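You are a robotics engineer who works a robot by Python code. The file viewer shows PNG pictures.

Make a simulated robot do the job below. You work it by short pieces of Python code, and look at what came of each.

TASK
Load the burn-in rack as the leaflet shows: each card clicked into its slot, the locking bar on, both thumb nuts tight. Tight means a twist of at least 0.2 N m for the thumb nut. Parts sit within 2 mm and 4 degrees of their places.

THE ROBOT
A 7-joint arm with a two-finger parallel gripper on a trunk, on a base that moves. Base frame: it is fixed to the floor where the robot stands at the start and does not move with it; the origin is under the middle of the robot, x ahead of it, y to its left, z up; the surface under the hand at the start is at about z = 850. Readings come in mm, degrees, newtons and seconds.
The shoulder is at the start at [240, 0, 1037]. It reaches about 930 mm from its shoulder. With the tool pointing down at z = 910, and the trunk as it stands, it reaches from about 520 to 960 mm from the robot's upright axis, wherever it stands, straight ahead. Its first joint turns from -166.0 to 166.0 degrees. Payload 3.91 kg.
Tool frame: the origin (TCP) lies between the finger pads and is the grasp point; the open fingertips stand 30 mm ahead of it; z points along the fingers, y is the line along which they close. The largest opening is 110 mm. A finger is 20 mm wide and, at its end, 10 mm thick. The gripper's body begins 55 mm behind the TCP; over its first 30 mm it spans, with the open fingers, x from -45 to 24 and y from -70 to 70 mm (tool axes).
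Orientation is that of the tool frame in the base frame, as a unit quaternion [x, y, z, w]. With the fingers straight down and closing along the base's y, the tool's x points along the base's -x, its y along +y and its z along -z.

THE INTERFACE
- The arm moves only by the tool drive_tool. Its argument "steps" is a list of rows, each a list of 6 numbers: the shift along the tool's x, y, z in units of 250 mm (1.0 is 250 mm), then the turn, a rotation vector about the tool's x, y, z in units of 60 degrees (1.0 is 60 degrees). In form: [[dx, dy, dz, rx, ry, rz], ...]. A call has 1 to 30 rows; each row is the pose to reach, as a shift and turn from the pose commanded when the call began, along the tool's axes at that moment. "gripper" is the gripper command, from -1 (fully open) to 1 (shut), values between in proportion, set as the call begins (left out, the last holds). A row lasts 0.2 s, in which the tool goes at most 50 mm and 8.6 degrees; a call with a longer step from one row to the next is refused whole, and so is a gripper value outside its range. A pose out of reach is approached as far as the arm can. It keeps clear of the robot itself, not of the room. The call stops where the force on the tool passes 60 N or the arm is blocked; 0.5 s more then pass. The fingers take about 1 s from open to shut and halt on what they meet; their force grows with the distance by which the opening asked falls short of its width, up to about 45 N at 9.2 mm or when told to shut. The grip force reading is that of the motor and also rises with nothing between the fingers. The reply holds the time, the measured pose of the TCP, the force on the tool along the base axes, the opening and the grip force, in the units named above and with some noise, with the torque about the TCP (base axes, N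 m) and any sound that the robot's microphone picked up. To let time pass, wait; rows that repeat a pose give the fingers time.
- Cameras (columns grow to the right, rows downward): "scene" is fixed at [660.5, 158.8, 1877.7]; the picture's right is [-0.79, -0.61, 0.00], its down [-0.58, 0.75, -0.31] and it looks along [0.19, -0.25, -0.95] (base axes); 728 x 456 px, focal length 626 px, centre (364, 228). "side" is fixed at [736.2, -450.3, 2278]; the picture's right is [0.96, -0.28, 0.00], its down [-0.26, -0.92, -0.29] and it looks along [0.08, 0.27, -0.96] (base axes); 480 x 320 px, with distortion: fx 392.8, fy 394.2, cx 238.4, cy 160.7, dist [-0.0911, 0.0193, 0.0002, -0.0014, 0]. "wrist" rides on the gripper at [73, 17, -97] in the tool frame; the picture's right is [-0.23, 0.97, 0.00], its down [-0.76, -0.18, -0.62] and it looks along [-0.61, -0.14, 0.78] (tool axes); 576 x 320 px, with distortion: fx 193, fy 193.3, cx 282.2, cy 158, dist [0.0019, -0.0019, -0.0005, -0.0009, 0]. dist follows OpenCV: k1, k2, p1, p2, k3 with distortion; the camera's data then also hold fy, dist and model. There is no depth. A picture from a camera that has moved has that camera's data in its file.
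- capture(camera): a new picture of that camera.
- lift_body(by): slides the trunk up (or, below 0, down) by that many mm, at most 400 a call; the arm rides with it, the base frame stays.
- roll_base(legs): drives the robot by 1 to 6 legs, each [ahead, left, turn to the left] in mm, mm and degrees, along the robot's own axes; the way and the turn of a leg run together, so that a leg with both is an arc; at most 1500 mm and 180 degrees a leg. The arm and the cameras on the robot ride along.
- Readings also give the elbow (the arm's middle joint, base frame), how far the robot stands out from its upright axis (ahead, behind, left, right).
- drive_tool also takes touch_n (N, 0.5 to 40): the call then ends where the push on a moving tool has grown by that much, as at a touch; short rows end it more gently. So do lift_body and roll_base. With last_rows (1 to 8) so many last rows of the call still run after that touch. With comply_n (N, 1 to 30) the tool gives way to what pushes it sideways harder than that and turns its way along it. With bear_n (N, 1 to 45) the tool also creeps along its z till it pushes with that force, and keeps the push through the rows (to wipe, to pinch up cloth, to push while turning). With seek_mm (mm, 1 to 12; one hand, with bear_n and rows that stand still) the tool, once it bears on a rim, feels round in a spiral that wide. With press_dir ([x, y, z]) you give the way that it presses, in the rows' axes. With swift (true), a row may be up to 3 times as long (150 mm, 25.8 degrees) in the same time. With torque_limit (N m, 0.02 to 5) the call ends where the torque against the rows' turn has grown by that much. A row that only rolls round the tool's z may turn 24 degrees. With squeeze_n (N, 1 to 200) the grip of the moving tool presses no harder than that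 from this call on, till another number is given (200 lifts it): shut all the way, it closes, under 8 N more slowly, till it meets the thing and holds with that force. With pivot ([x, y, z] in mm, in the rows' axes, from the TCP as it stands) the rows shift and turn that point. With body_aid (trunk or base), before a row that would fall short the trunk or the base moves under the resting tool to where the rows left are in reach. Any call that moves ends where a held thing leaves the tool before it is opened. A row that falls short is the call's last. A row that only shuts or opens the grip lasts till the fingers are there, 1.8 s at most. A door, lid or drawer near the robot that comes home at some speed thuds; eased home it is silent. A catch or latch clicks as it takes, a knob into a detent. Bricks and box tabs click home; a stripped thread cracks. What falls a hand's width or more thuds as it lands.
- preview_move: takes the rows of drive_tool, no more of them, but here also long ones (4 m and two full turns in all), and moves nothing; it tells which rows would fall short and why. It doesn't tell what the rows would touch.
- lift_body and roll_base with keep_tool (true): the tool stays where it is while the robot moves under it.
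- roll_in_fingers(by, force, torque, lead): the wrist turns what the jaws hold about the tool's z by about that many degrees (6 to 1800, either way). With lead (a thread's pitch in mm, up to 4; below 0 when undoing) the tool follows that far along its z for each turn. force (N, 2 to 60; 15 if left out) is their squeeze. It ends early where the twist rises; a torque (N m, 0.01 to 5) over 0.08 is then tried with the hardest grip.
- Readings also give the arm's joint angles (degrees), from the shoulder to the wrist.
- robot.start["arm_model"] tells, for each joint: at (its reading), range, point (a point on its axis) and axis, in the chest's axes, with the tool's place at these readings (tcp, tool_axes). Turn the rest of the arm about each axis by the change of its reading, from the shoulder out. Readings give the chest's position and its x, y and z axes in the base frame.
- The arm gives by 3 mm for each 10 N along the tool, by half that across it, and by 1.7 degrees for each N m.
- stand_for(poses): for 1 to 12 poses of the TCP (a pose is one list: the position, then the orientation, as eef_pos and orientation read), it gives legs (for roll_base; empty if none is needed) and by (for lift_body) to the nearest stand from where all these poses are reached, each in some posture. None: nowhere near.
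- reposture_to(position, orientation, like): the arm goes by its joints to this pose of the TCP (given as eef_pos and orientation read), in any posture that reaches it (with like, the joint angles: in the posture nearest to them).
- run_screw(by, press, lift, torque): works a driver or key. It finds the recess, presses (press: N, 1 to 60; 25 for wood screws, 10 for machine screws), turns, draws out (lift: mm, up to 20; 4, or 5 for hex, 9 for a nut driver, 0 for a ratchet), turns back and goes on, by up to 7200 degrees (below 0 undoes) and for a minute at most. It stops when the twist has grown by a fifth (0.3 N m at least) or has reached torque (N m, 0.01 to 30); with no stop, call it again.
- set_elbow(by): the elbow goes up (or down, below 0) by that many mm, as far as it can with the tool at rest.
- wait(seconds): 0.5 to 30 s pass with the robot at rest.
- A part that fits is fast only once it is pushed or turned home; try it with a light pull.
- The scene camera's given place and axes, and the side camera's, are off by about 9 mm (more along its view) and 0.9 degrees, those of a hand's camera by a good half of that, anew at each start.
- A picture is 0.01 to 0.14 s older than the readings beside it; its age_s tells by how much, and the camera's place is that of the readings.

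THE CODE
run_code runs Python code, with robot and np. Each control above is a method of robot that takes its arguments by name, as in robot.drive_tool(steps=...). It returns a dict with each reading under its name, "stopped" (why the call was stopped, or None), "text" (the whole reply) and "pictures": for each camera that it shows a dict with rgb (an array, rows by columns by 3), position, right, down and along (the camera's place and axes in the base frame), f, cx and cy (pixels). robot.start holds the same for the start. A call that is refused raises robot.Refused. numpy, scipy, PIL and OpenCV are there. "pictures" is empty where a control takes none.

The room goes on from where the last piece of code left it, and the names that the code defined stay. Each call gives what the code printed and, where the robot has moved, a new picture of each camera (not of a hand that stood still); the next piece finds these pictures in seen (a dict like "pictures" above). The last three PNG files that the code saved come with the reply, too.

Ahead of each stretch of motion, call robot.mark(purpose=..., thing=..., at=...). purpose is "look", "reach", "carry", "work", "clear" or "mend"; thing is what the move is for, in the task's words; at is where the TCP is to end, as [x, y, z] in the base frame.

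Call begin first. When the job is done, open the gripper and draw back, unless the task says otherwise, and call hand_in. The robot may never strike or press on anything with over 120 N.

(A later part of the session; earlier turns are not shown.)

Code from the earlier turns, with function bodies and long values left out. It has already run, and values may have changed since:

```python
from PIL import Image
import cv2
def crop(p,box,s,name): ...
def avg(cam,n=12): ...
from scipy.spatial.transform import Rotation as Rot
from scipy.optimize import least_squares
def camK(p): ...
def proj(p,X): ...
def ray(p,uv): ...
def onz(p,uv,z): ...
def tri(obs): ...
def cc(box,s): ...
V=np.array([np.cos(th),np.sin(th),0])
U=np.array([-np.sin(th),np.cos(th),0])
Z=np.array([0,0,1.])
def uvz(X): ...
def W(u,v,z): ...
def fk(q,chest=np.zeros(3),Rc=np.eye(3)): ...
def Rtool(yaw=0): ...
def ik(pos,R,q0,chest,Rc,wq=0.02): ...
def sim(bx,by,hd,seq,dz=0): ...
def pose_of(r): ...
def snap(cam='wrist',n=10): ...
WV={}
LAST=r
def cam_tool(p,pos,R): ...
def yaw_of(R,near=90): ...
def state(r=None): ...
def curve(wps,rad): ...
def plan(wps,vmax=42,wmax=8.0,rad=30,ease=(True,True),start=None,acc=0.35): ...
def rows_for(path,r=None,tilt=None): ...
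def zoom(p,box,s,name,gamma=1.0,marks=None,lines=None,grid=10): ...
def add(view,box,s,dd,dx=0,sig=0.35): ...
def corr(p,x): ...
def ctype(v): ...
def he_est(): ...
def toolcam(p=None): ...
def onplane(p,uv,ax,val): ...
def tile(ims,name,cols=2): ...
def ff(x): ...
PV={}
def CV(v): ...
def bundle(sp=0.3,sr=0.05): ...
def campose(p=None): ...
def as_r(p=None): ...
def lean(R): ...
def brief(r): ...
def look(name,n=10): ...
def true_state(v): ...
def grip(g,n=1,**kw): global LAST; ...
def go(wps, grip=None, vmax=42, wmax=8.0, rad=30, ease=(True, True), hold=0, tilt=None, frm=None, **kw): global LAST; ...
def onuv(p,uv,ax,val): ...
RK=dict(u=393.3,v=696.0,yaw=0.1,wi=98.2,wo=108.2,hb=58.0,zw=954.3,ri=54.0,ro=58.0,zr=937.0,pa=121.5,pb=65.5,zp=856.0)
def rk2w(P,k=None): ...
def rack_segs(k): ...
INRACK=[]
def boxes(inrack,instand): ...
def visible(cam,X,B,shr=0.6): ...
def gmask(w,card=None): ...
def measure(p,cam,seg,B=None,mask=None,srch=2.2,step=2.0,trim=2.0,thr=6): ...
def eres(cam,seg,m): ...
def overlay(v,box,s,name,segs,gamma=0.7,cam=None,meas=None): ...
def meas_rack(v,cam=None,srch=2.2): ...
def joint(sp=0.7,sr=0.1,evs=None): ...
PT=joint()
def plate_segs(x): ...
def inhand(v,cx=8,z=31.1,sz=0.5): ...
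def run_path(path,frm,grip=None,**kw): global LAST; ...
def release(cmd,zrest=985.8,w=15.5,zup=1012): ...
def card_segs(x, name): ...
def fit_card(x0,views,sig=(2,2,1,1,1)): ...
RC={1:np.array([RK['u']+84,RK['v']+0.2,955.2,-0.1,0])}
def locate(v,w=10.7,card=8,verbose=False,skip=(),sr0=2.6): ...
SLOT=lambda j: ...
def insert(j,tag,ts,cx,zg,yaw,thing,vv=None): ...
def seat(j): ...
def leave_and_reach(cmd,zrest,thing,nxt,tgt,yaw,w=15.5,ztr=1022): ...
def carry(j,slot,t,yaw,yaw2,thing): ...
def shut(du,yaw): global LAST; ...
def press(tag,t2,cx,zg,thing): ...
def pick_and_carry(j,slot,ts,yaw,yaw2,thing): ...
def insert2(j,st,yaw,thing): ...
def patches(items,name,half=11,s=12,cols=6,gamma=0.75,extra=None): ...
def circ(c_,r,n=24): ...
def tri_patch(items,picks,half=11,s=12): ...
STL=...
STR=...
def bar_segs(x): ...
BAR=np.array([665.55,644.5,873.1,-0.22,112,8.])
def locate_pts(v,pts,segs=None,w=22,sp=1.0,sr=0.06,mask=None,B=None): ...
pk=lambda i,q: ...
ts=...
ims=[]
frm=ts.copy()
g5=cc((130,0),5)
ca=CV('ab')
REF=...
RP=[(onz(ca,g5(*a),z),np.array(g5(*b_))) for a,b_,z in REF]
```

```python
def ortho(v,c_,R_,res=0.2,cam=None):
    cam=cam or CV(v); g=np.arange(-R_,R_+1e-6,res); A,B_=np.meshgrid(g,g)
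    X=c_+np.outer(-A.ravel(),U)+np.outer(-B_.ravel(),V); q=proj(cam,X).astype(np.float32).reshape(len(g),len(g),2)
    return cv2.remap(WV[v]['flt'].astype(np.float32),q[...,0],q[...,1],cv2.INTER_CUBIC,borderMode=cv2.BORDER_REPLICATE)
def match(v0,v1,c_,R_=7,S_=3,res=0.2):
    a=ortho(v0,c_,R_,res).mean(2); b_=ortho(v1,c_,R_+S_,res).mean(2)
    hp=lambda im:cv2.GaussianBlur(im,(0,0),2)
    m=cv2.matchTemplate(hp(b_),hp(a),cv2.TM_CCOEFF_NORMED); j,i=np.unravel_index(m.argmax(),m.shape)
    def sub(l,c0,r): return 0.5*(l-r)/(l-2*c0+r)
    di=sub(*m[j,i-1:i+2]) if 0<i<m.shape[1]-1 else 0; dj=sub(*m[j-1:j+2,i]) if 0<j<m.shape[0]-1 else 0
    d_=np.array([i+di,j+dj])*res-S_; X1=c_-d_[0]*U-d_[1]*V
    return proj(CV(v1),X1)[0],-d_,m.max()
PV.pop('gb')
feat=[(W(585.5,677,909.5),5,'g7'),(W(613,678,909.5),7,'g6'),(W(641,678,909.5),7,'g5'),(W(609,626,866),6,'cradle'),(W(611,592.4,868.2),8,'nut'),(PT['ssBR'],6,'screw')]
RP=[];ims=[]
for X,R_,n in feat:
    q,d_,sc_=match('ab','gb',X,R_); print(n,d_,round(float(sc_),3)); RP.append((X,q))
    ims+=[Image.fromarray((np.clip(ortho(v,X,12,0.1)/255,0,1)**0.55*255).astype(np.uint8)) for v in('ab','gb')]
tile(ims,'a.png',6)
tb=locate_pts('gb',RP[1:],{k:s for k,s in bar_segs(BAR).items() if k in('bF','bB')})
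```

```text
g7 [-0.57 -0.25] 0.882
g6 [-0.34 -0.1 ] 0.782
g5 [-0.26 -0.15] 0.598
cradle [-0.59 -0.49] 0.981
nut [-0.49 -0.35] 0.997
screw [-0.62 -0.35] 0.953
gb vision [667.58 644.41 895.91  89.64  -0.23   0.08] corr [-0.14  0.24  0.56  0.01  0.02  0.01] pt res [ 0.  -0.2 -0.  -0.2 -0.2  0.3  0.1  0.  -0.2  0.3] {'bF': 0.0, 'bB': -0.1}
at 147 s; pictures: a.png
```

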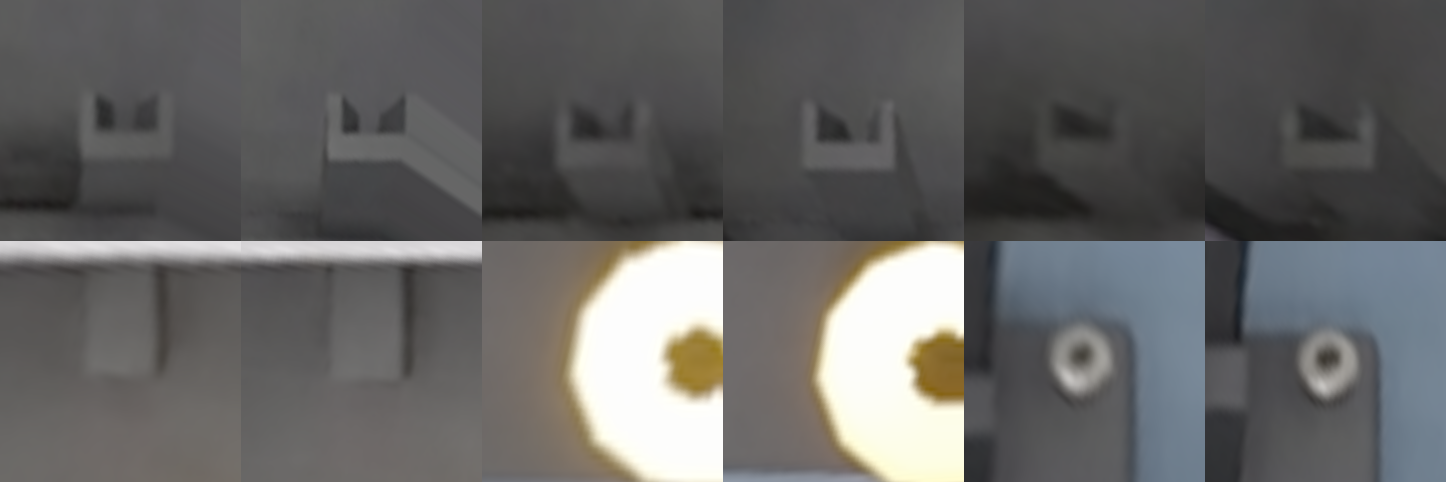

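```python
grip(1); look('gbc',16); WV['scene5']=snap('scene',16)
RP=[(X,match('ab','gbc',X,R_)[0]) for X,R_,n in feat]
tb2=locate_pts('gbc',RP[1:],None)
def bar_in_hand(v,z=22.8):
    tc=toolcam(); x=np.array([0,0,z,8.]); x0=x.copy(); mk=gmask(16.5); mk[100:190,:]=np.maximum(mk[100:190,:],0)
    def segs(x):
        t=np.radians(x[1]); P=lambda a,b_:np.array([a*np.cos(t)-b_*np.sin(t),x[0]+a*np.sin(t)+b_*np.cos(t),x[2]])
        return {'l':np.array([P(80,-x[3]),P(12,-x[3])]),'r':np.array([P(80,x[3]),P(12,x[3])]),'lf':np.array([P(-25,-x[3]),P(-55,-x[3])])}
    for sr in(2.5,1.5):
        S=segs(x); M={n:measure(WV[v],tc,s,None,mk if n!='lf' else None,sr,step=1.0) for n,s in S.items()}; M={n:m for n,m in M.items() if m is not None}
        def f(x):
            S=segs(x); return np.concatenate([eres(tc,S[n],m)/(0.2*max(1,len(m[0])/3)**.5) for n,m in M.items()]+[(x-x0)/[2,2,0.3,0.3]])
        x=least_squares(f,x,loss='soft_l1',f_scale=0.4).x
    S=segs(x); print(v,'bar in hand: y, yaw, z, halfwidth',x,{n:(len(m[0]),round(float(np.median(eres(tc,S[n],m))),2),round(float(np.std(eres(tc,S[n],m))),2)) for n,m in M.items()}); return x
bar_in_hand('gb'); bh=bar_in_hand('gbc')
for n in('barL','barR'): print(n,match('scene','scene5',PT[n],7)[1:])
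```

```text
t 147.9 CAM [667.01 644.   895.98  89.65] lean [-0.23  0.05] | read [666.79 643.45 896.1   89.65] F [-0.56  0.57 -0.3 ] T [-0.01  0.01 -0.03] w 14.8 gf 45.1 stop None
   q [-30.9, 96.8, 86.6, 101.8, 82.5, 91.7, 64.9] elbow [ 789.  302. 1084.] {'mean force': [-0.06, 0.1, 0.14]}
gbc vision [667.49 644.37 895.68  89.65  -0.23   0.08] corr [-0.21  0.22  0.58  0.01  0.02  0.02] pt res [ 0.1 -0.2  0.1 -0.3 -0.1  0.3  0.1  0.1 -0.2  0.2] {}
gb bar in hand: y, yaw, z, halfwidth [-0.15 -0.09 22.8   8.01] {'l': (112, -0.0, 0.07), 'r': (108, 0.0, 0.2), 'lf': (21, 0.0, 0.07)}
gbc bar in hand: y, yaw, z, halfwidth [ 0.1  -0.06 22.8   8.03] {'l': (112, 0.01, 0.09), 'r': (108, -0.0, 0.17), 'lf': (21, -0.01, 0.08)}
barL (array([-0.27, -0.76]), np.float32(0.5196963))
barR (array([-0.07, -0.09]), np.float32(0.9760434))
at 148 s; pictures: scene, wrist, side
```

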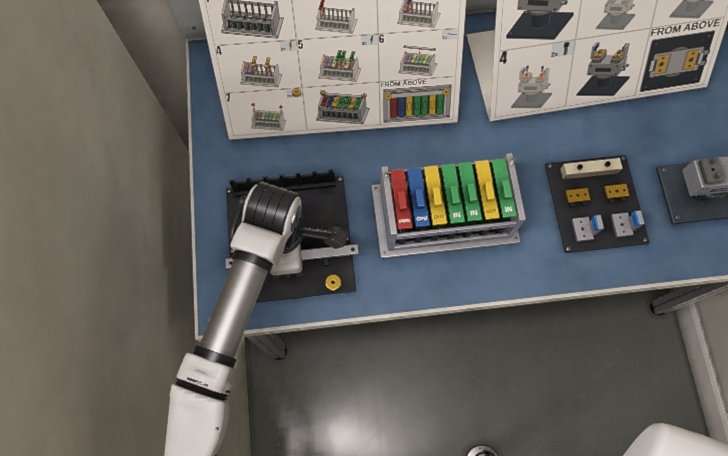

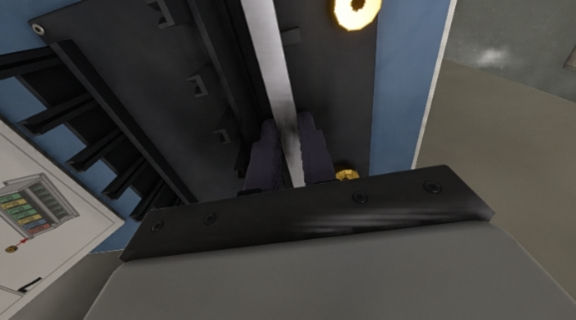

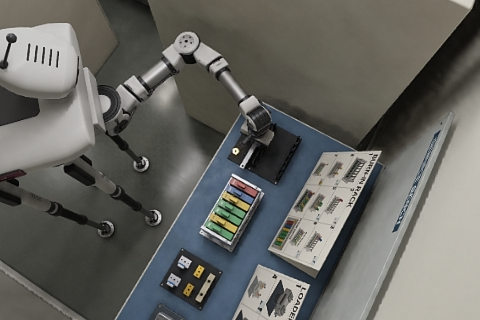

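```python
WV['scene4']['B']=boxes(INRACK,[]); WV['scene4']['mask']=None
inv={1:['a7','g7','h2','h_3','h_6','h_4','h_5','h_7','a6','scene4'],2:['a5','h_6','h_4','h_5','h_7','i_7','a6','i_6','scene4'],3:['h_6','i_6','h_5','h_7','i_7','p_7','i_6b','scene4'],4:['h_7','i_7','p_7','i_5','p_5','scene4'],5:['h_7','i_7','p_7','scene4'],6:['h_4','i_4','p_4','h_5','i_5','h_7','i_7','p_7','scene4'],7:['scene4']}
for j in range(1,8):
    RC[j]=fit_card(RC[j],[(v,WV[v]['B'],WV[v]['mask']) for v in inv[j]],sig=(1,1,0.3,0.5,0.5)); print(j,RC[j],round(RC[j][0]-SLOT(j),2))
TB=np.array([395.0,735.6,1004,89.65])
robot.mark(purpose='carry',thing='locking bar',at=list(W(395,735.6,985)))
go([(None,None,1022,89.65),(395,735.6,1022,89.65),TB],vmax=30,rad=[25,10],tilt=None,hold=1); look('hb',16)
WV['scene6']=snap('scene',16); WV['side6']=snap('side',16)
bh2=bar_in_hand('hb')
overlay('hb',(130,0,450,190),5,'a.png',rack_segs(RK),0.7)
zoom(WV['scene6'],(372,125,542,245),9,'b.png',0.8)
```

```text
1 [477.13 695.42 955.03  -0.2   -0.41] -0.14
2 [449.11 695.96 954.95  -0.26  -0.55] -0.16
3 [421.6  695.67 954.88  -0.17  -0.66] 0.33
4 [393.07 695.32 955.16  -0.05  -1.61] -0.2
5 [365.45 695.55 955.24  -0.24  -1.46] 0.18
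6 [337.22 695.65 954.79  -0.26  -0.61] -0.05
7 [309.54 695.03 955.22   0.06  -0.27] 0.27
t 151.8 CAM [ 393.62  735.03 1002.06   89.77] lean [ 0.05 -0.2 ] | read [ 393.87  735.2  1002.1    89.65] F [ 1.13 -0.15  1.2 ] T [ 0.01 -0.13 -0.03] w 14.8 gf 45.1 stop None
   q [6.8, 108.5, 85.0, 85.4, 71.7, 96.4, 42.0] elbow [ 639.  475. 1158.] {}
hb bar in hand: y, yaw, z, halfwidth [ 0.25 -0.1  22.8   7.96] {'l': (113, -0.0, 0.13), 'r': (108, 0.06, 0.25), 'lf': (21, -0.1, 0.1)}
at 152 s; pictures: scene, wrist, side, a.png, b.png
```

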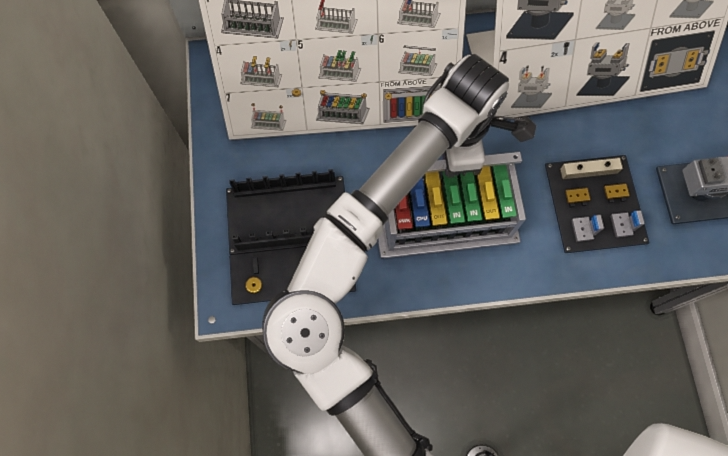

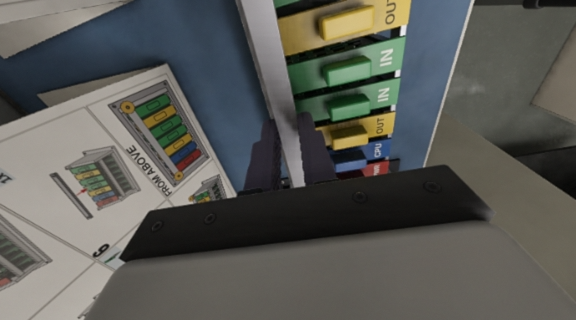

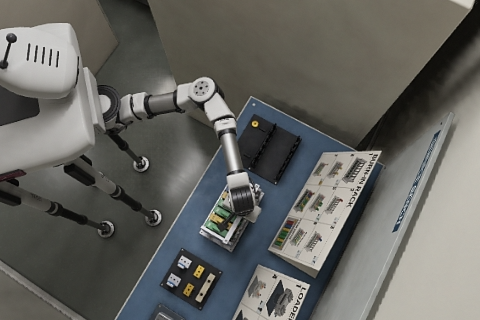

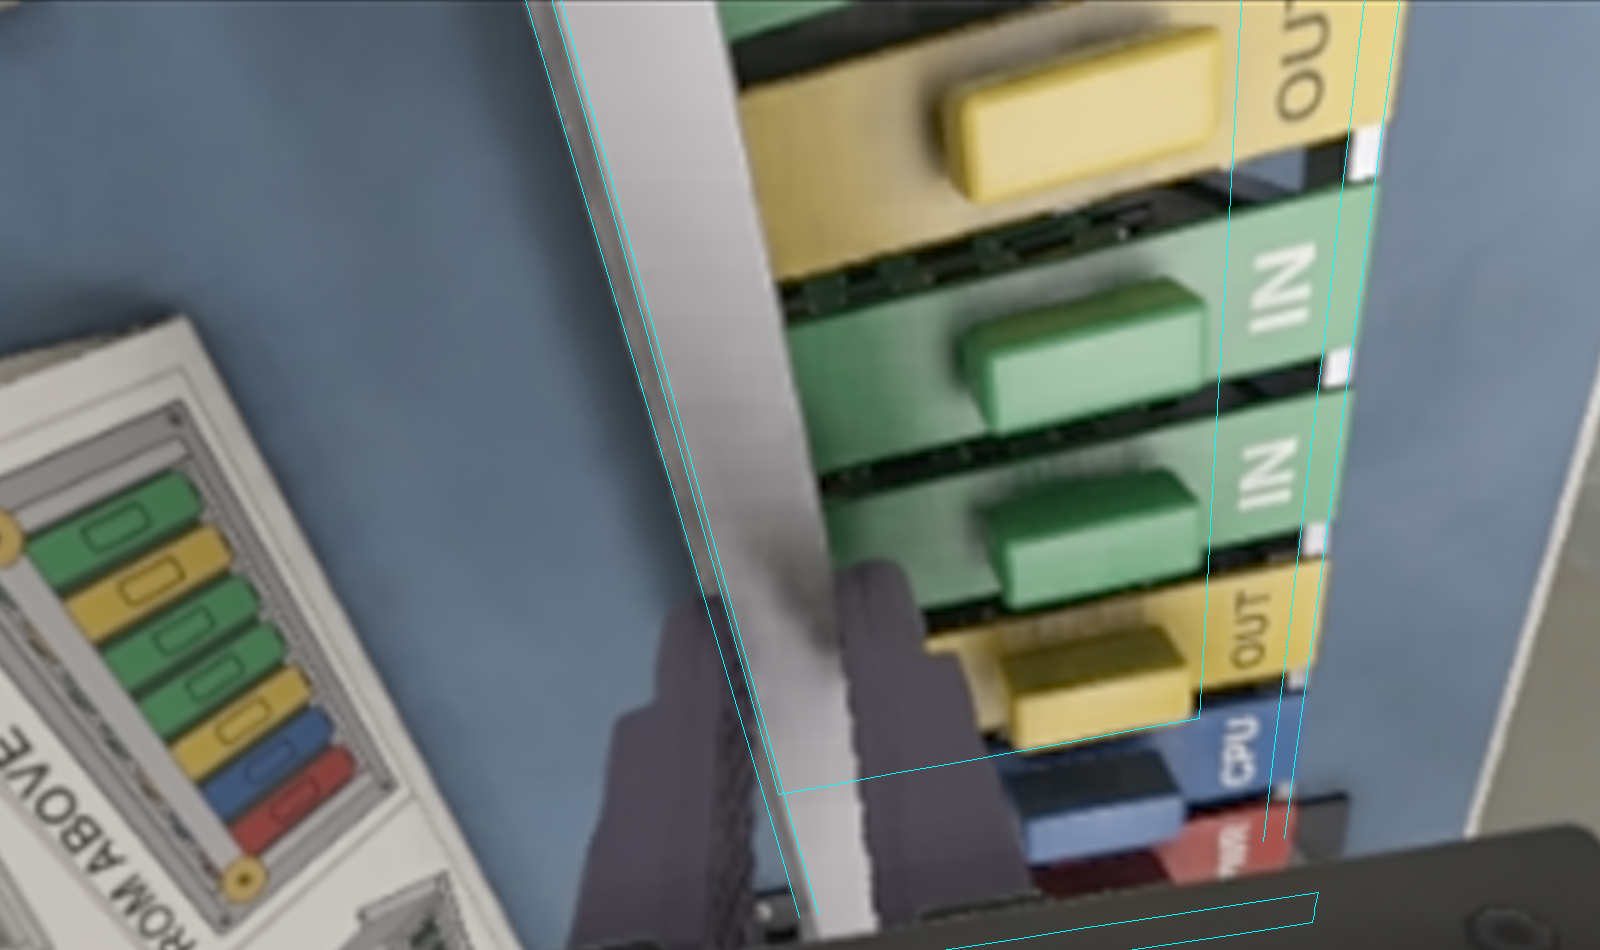

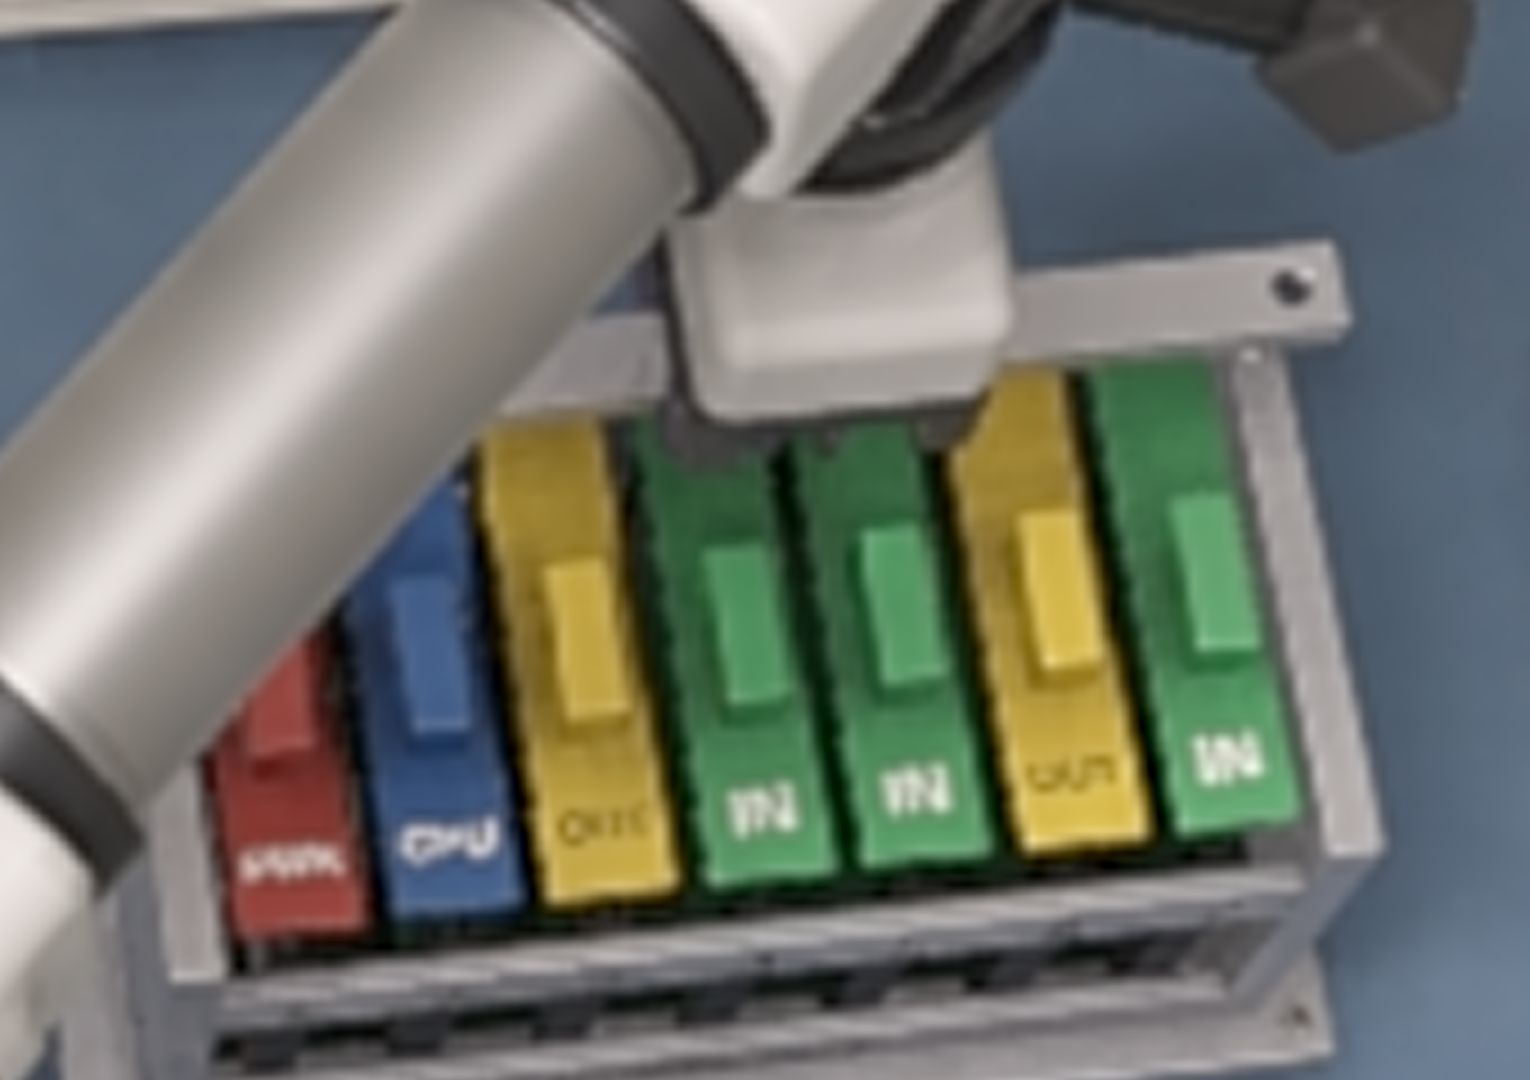

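```python
_gm=gmask
def gmask(w,card=None):
    if card=='bar':
        m=_gm(w,None); P=proj(toolcam(),[(x,y,z) for x in(100,-70) for y in(-9,9) for z in(22,31)]); m2=np.zeros_like(m); cv2.fillConvexPoly(m2,cv2.convexHull(P.round().astype(np.int32)),1)
        return np.maximum(m,cv2.dilate(m2,np.ones((3,3),np.uint8)))
    return _gm(w,card)
th_=locate('hb',15,'bar',True,skip=('Bpl','Fpl','Lpl','Rpl','Fro','Bri'))
def toolpose(v):
    K,d,Rc,c_=camK(CV(v)); Kt,dt,Rt,ct=camK(toolcam()); R=Rot.from_matrix(Rc.T@Rt); return c_-R.apply(ct),R
p0,R0=toolpose('gbc'); HOL=R0.inv().apply(np.array([PT['barL'],PT['barR']])-p0); print('holes in tool',HOL)
p1,R1=toolpose('hb'); Hw=R1.apply(HOL)+p1; print('holes now',uvz(Hw),'studs',uvz(np.array([STL,STR])))
WV['scene6']['B']=None
q=cc((372,125),9)(1290,287); print('scene hole at z',[onuv(CV('scene6'),q,2,z) for z in(978,979.5,981)])
bx=patches([('scene6',np.array([Hw[1]])),('scene4',np.array([STR])),('side6',np.array([Hw[1]])),('side6',np.array([Hw[0]]))],'a.png',half=9,s=22,cols=4)
```

```text
hb vision [ 394.08  735.21 1002.82   89.68    0.09   -0.24] corr [-0.04  0.77 -0.29  0.04  0.02 -0.09] med|e| 0.21
{'Bro': -0.2, 'Fri': -0.78, 'r1r': -0.29, 'r2l': -0.09, 'r2r': -0.09, 'r2F': 0.21, 'r3l': -0.09, 'r3r': 0.0, 'r3F': 0.39, 'r6l': -0.12, 'r6r': 0.55, 'r6F': 0.91, 'r4l': -0.1, 'r4r': 0.0, 'r4F': -0.04, 'r5l': -0.21, 'r5r': 0.38, 'r5F': -0.21, 'r7l': -0.36}
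holes in tool [[-101.25    0.17   21.8 ]
 [ 104.96   -0.35   23.34]]
holes now [[495.37 735.52 981.19]
 [289.16 734.89 979.31]] studs [[496.4  736.12 972.37]
 [289.7  735.27 971.82]]
scene hole at z [array([288.35, 736.31, 978.  ]), array([288.83, 735.69, 979.5 ]), array([289.31, 735.06, 981.  ])]
at 152 s; pictures: a.png
```

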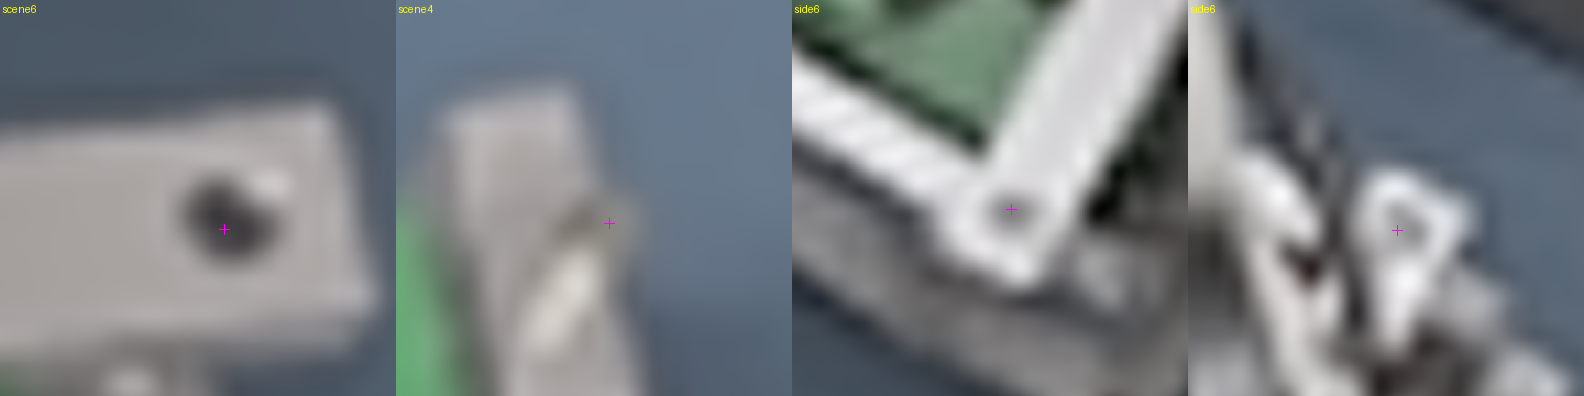

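```python
frm=np.array([394.1,735.25,1002.6,89.68,0.17,-0.18])
robot.mark(purpose='carry',thing='locking bar',at=list(W(394.9,735.55,985.5)))
go([(394.9,735.55,1003.2,89.7),(394.9,735.55,1000,89.7),(394.9,735.55,983.5,89.7)],vmax=1.3,rad=0.3,frm=frm,tilt=(0.06,0.17,0),touch_n=8,ease=(False,True)); look('sb',12)
t=locate('sb',15,'bar',False,skip=('Bpl','Fpl','Lpl','Rpl','Fro','Bri')); bar_in_hand('sb')
WV['scene7']=snap('scene',12); zoom(WV['scene7'],(372,125,542,245),9,'b.png',0.8)
```

```text
t 155.5 CAM [395.15 736.25 985.64  89.8 ] lean [-0.23 -0.11] | read [394.66 736.25 986.    89.76] F [ 0.1  -3.82  1.4 ] T [0.09 0.04 0.03] w 14.8 gf 44.7 stop None
   q [6.4, 107.2, 85.9, 86.6, 72.8, 94.8, 41.6] elbow [ 643.  474. 1149.] {}
sb vision [394.91 736.12 985.44  89.76  -0.21  -0.13] corr [ 0.09 -0.36 -0.01  0.01  0.01 -0.05] med|e| 0.21
sb bar in hand: y, yaw, z, halfwidth [ 0.28 -0.16 22.8   7.97] {'l': (112, 0.0, 0.17), 'r': (108, 0.0, 0.22), 'lf': (21, -0.01, 0.1)}
at 156 s; pictures: scene, wrist, side, b.png
```

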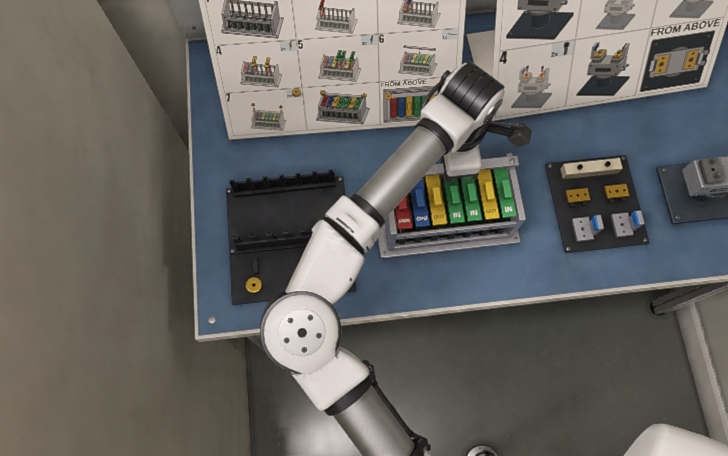

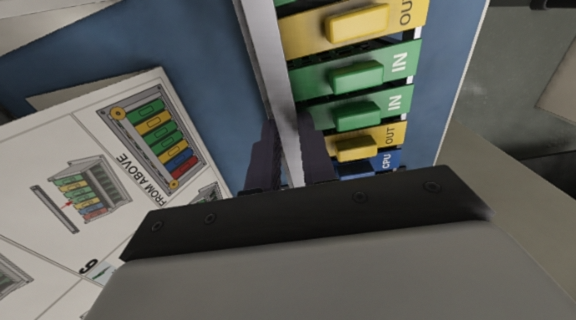

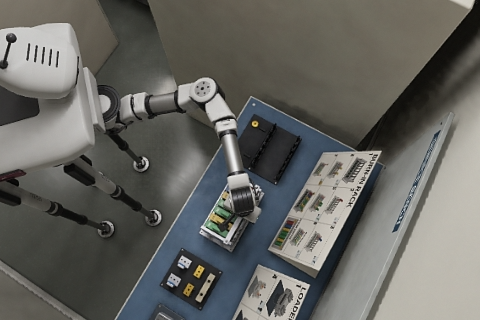

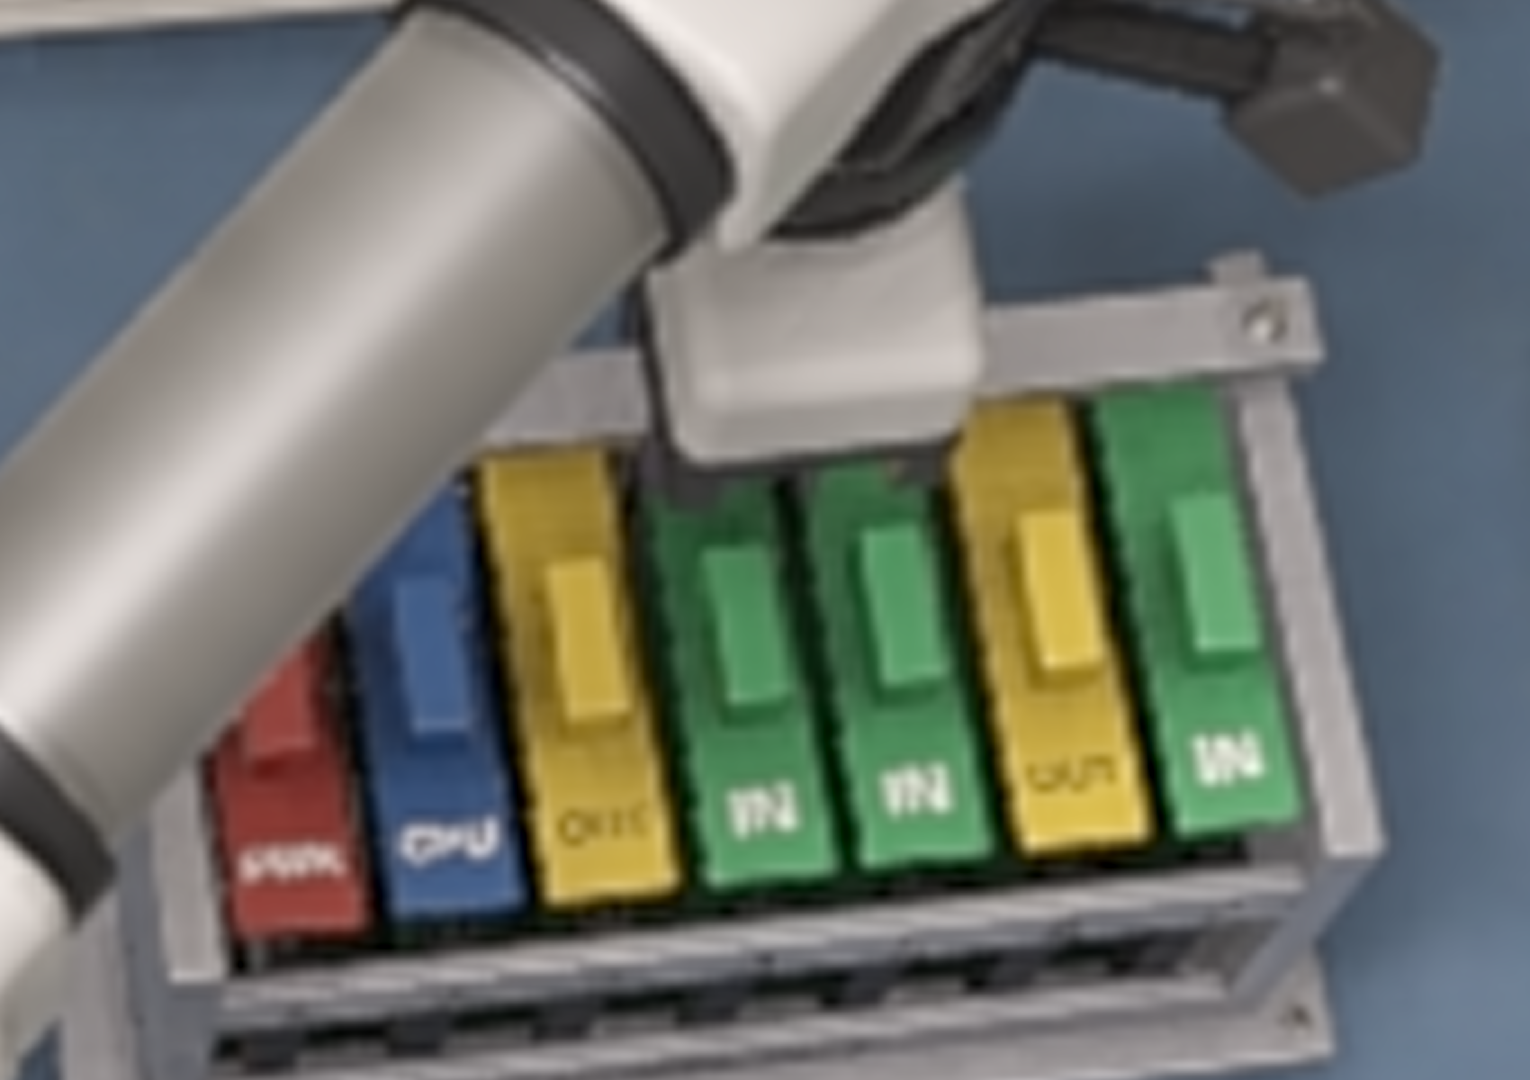

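```python
ims=[]
for v,n in(('g7','nutL'),('a6','nutL'),('g_c6','nutL'),('g_c2','nutR'),('g1','nutR'),('i1','nutR')):
    cam=CV(v); X=PT[n]; c0=proj(cam,X)[0]; box=(int(c0[0])-15,int(c0[1])-18,int(c0[0])+15,int(c0[1])+12)
    d_=cam['position']-X; d_[2]=0; d_/=np.linalg.norm(d_)
    ims.append(zoom(WV[v],box,17,None,0.4,marks=proj(cam,[X+d_*13.7-Z*dz for dz in(0,4,8,12,16)])))
tile(ims,'a.png',3)
for uv in [(246,345),(251,450)]: print('scene floor',uvz(onz(CV('scene'),uv,0)))
for uv in [(188,114),(224,135)]: print('side floor',uvz(onz(CV('side'),uv,0)))
chest=np.array(LAST['chest position']); Rc=np.array(LAST['chest axes']).T; q=np.array(LAST['joint angles'])
for s in [(667,644,896,90),(601,592,892,200),(734,604,892,200)]:
    q,e=ik(W(*s[:3]),Rtool(s[3]),q,chest,Rc); print(s,q.round(),uvz(fk(q,chest,Rc)[2][3]).round(),e)
Image.fromarray(np.hstack([cv2.resize((np.clip(ortho(v,PT[n],20,0.1)/255,0,1)**0.8*255).astype(np.uint8),(500,500)) for v,n in(('gb','nutR'),('scene','nutR'),('scene','nutL'))])).save('b.png')
```

```text
scene floor [893.26 632.26   0.  ]
scene floor [897.85 334.     0.  ]
side floor [906.73  65.54   0.  ]
side floor [895.7  333.31   0.  ]
(667, 644, 896, 90) [-31. 100.  89. 102.  80.  89.  65.] [ 788.  303. 1103.] 0.0048053795475878494
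(601, 592, 892, 200) [-33. 116.  97. 117.  69.  73. -53.] [ 764.  284. 1193.] 0.01467143102293656
(734, 604, 892, 200) [-39. 112. 100. 102.  70.  77. -33.] [ 782.  253. 1169.] 0.0034485285631602612
at 156 s; pictures: a.png, b.png
```

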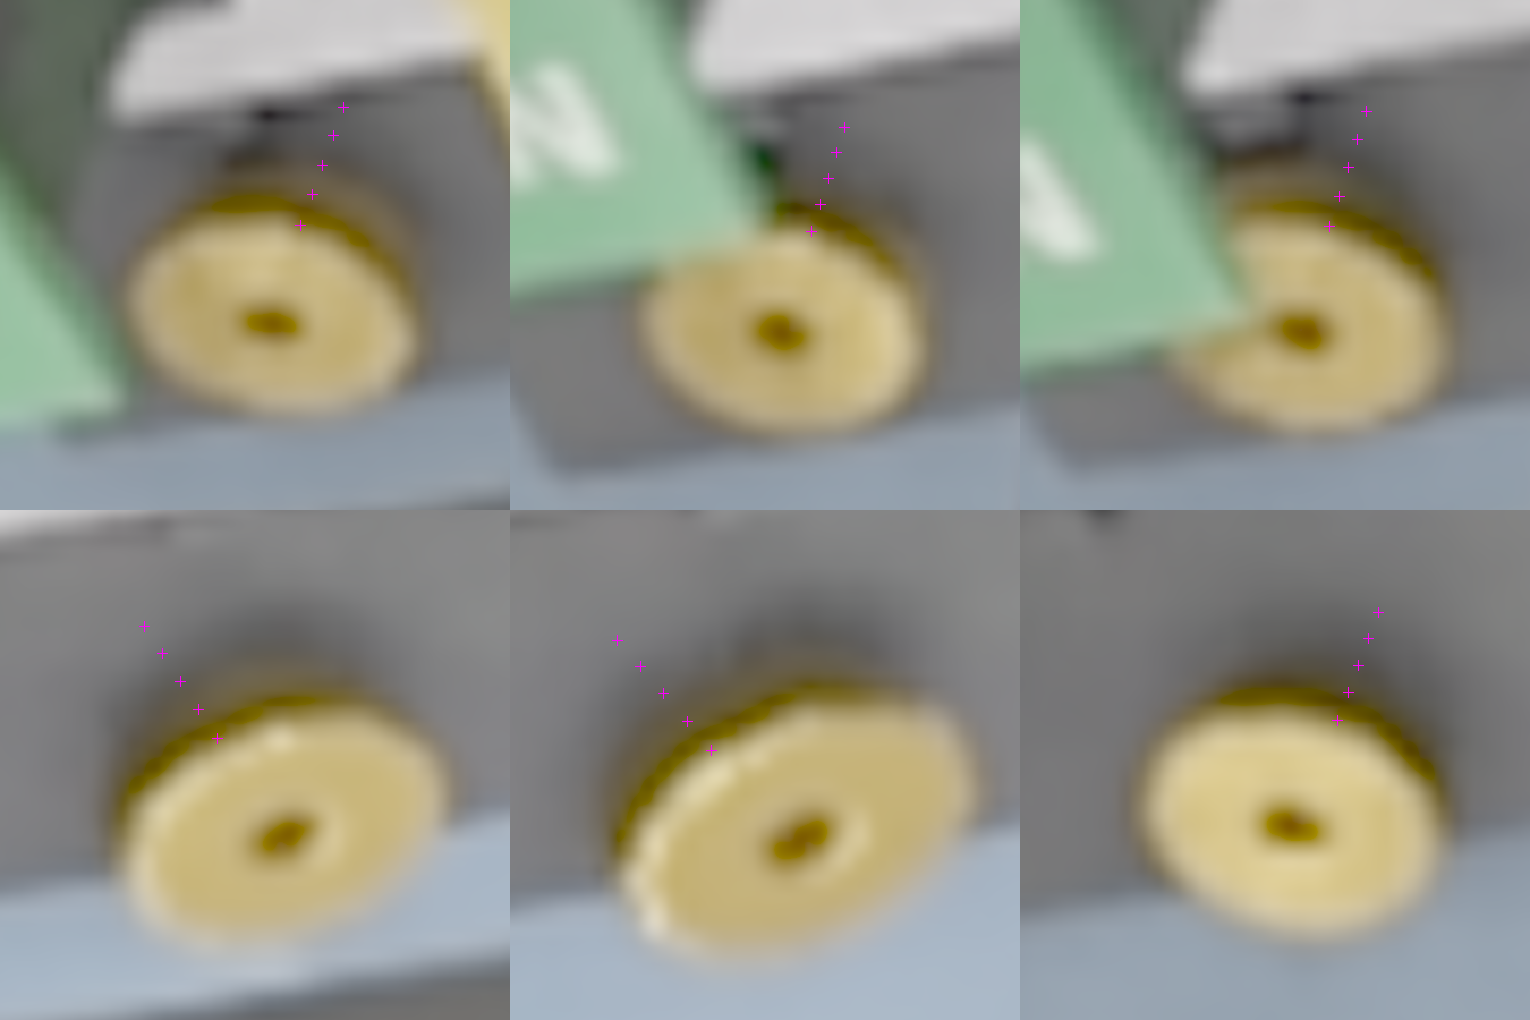

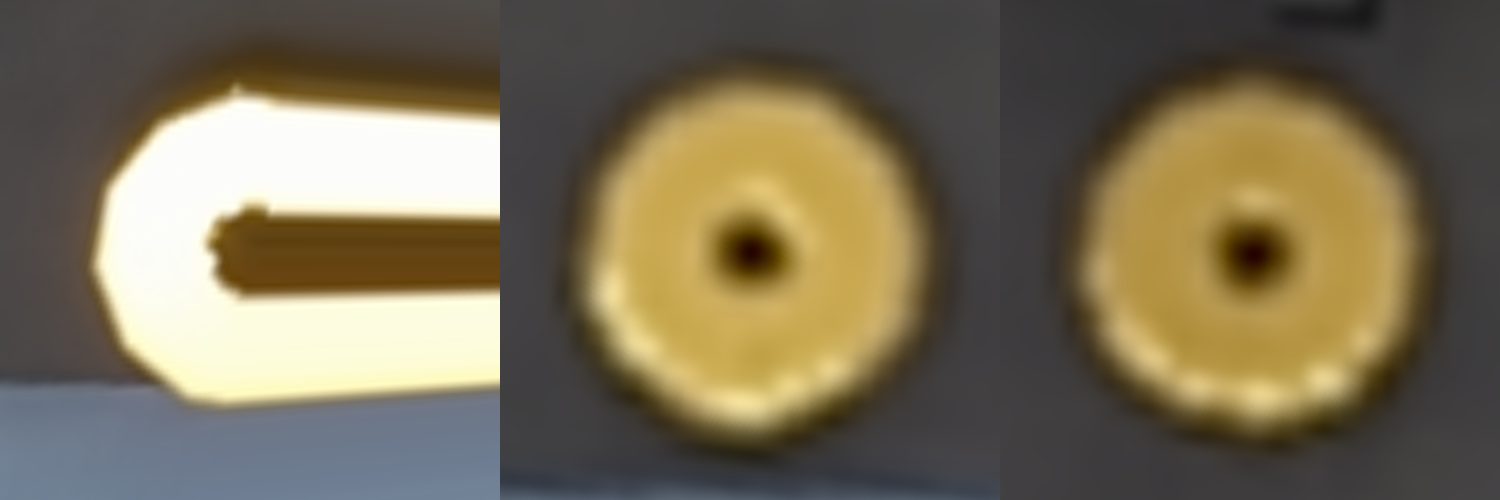

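```python
NR=uvz(PT['nutR']); NR[:2]=(601.5,592.35); NL=uvz(PT['nutL'])
cmd=np.array([394.9,735.55,983.5,89.7]); p=cmd+[0,0,1.5,0]
robot.mark(purpose='clear',thing='locking bar',at=list(W(394.9,735.55,1004)))
run_path([p,p,p,p+[0,0,7,0],p+[0,0,19,0]],cmd,grip=24)
robot.mark(purpose='reach',thing='thumb nut',at=list(W(NR[0],NR[1],888.5)))
go([(None,None,1018,None),(570,612,1018,180),(NR[0],NR[1],960,200.5),(NR[0],NR[1],910,200.5)],grip=38,vmax=36,wmax=8.4,rad=[7,35,20]); look('an1',16)
WV['scene8']=snap('scene',16); WV['side8']=snap('side',16)
zoom(WV['an1'],(200,40,400,190),7,'a.png',0.7,lines=[proj(CV('an1'),circ(W(*NR),14)),proj(CV('an1'),circ(W(*NR),3))])
zoom(WV['scene8'],(372,140,532,260),9,'b.png',0.8)
```

```text
t 157.2 CAM [ 394.37  736.98 1004.34   89.71] lean [-0.26 -0.01] | read [ 394.8   736.53 1005.     89.76] F [-0.64 -0.21 -0.4 ] T [-0.02  0.01  0.  ] w 24.0 gf 0.0 stop None
   q [6.7, 108.5, 84.8, 85.1, 71.7, 96.3, 42.2] elbow [ 634.  473. 1159.] {}
t 161.0 CAM [601.04 592.21 908.72 200.35] lean [0.05 0.18] | read [601.27 593.15 910.7  200.31] F [-0.71  0.15  0.7 ] T [-0.01 -0.03  0.01] w 37.8 gf 0.1 stop None
   q [-34.1, 105.9, 88.3, 116.5, 75.1, 84.5, -56.4] elbow [ 786.  285. 1143.] {}
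at 161 s; pictures: scene, wrist, side, a.png, b.png
```

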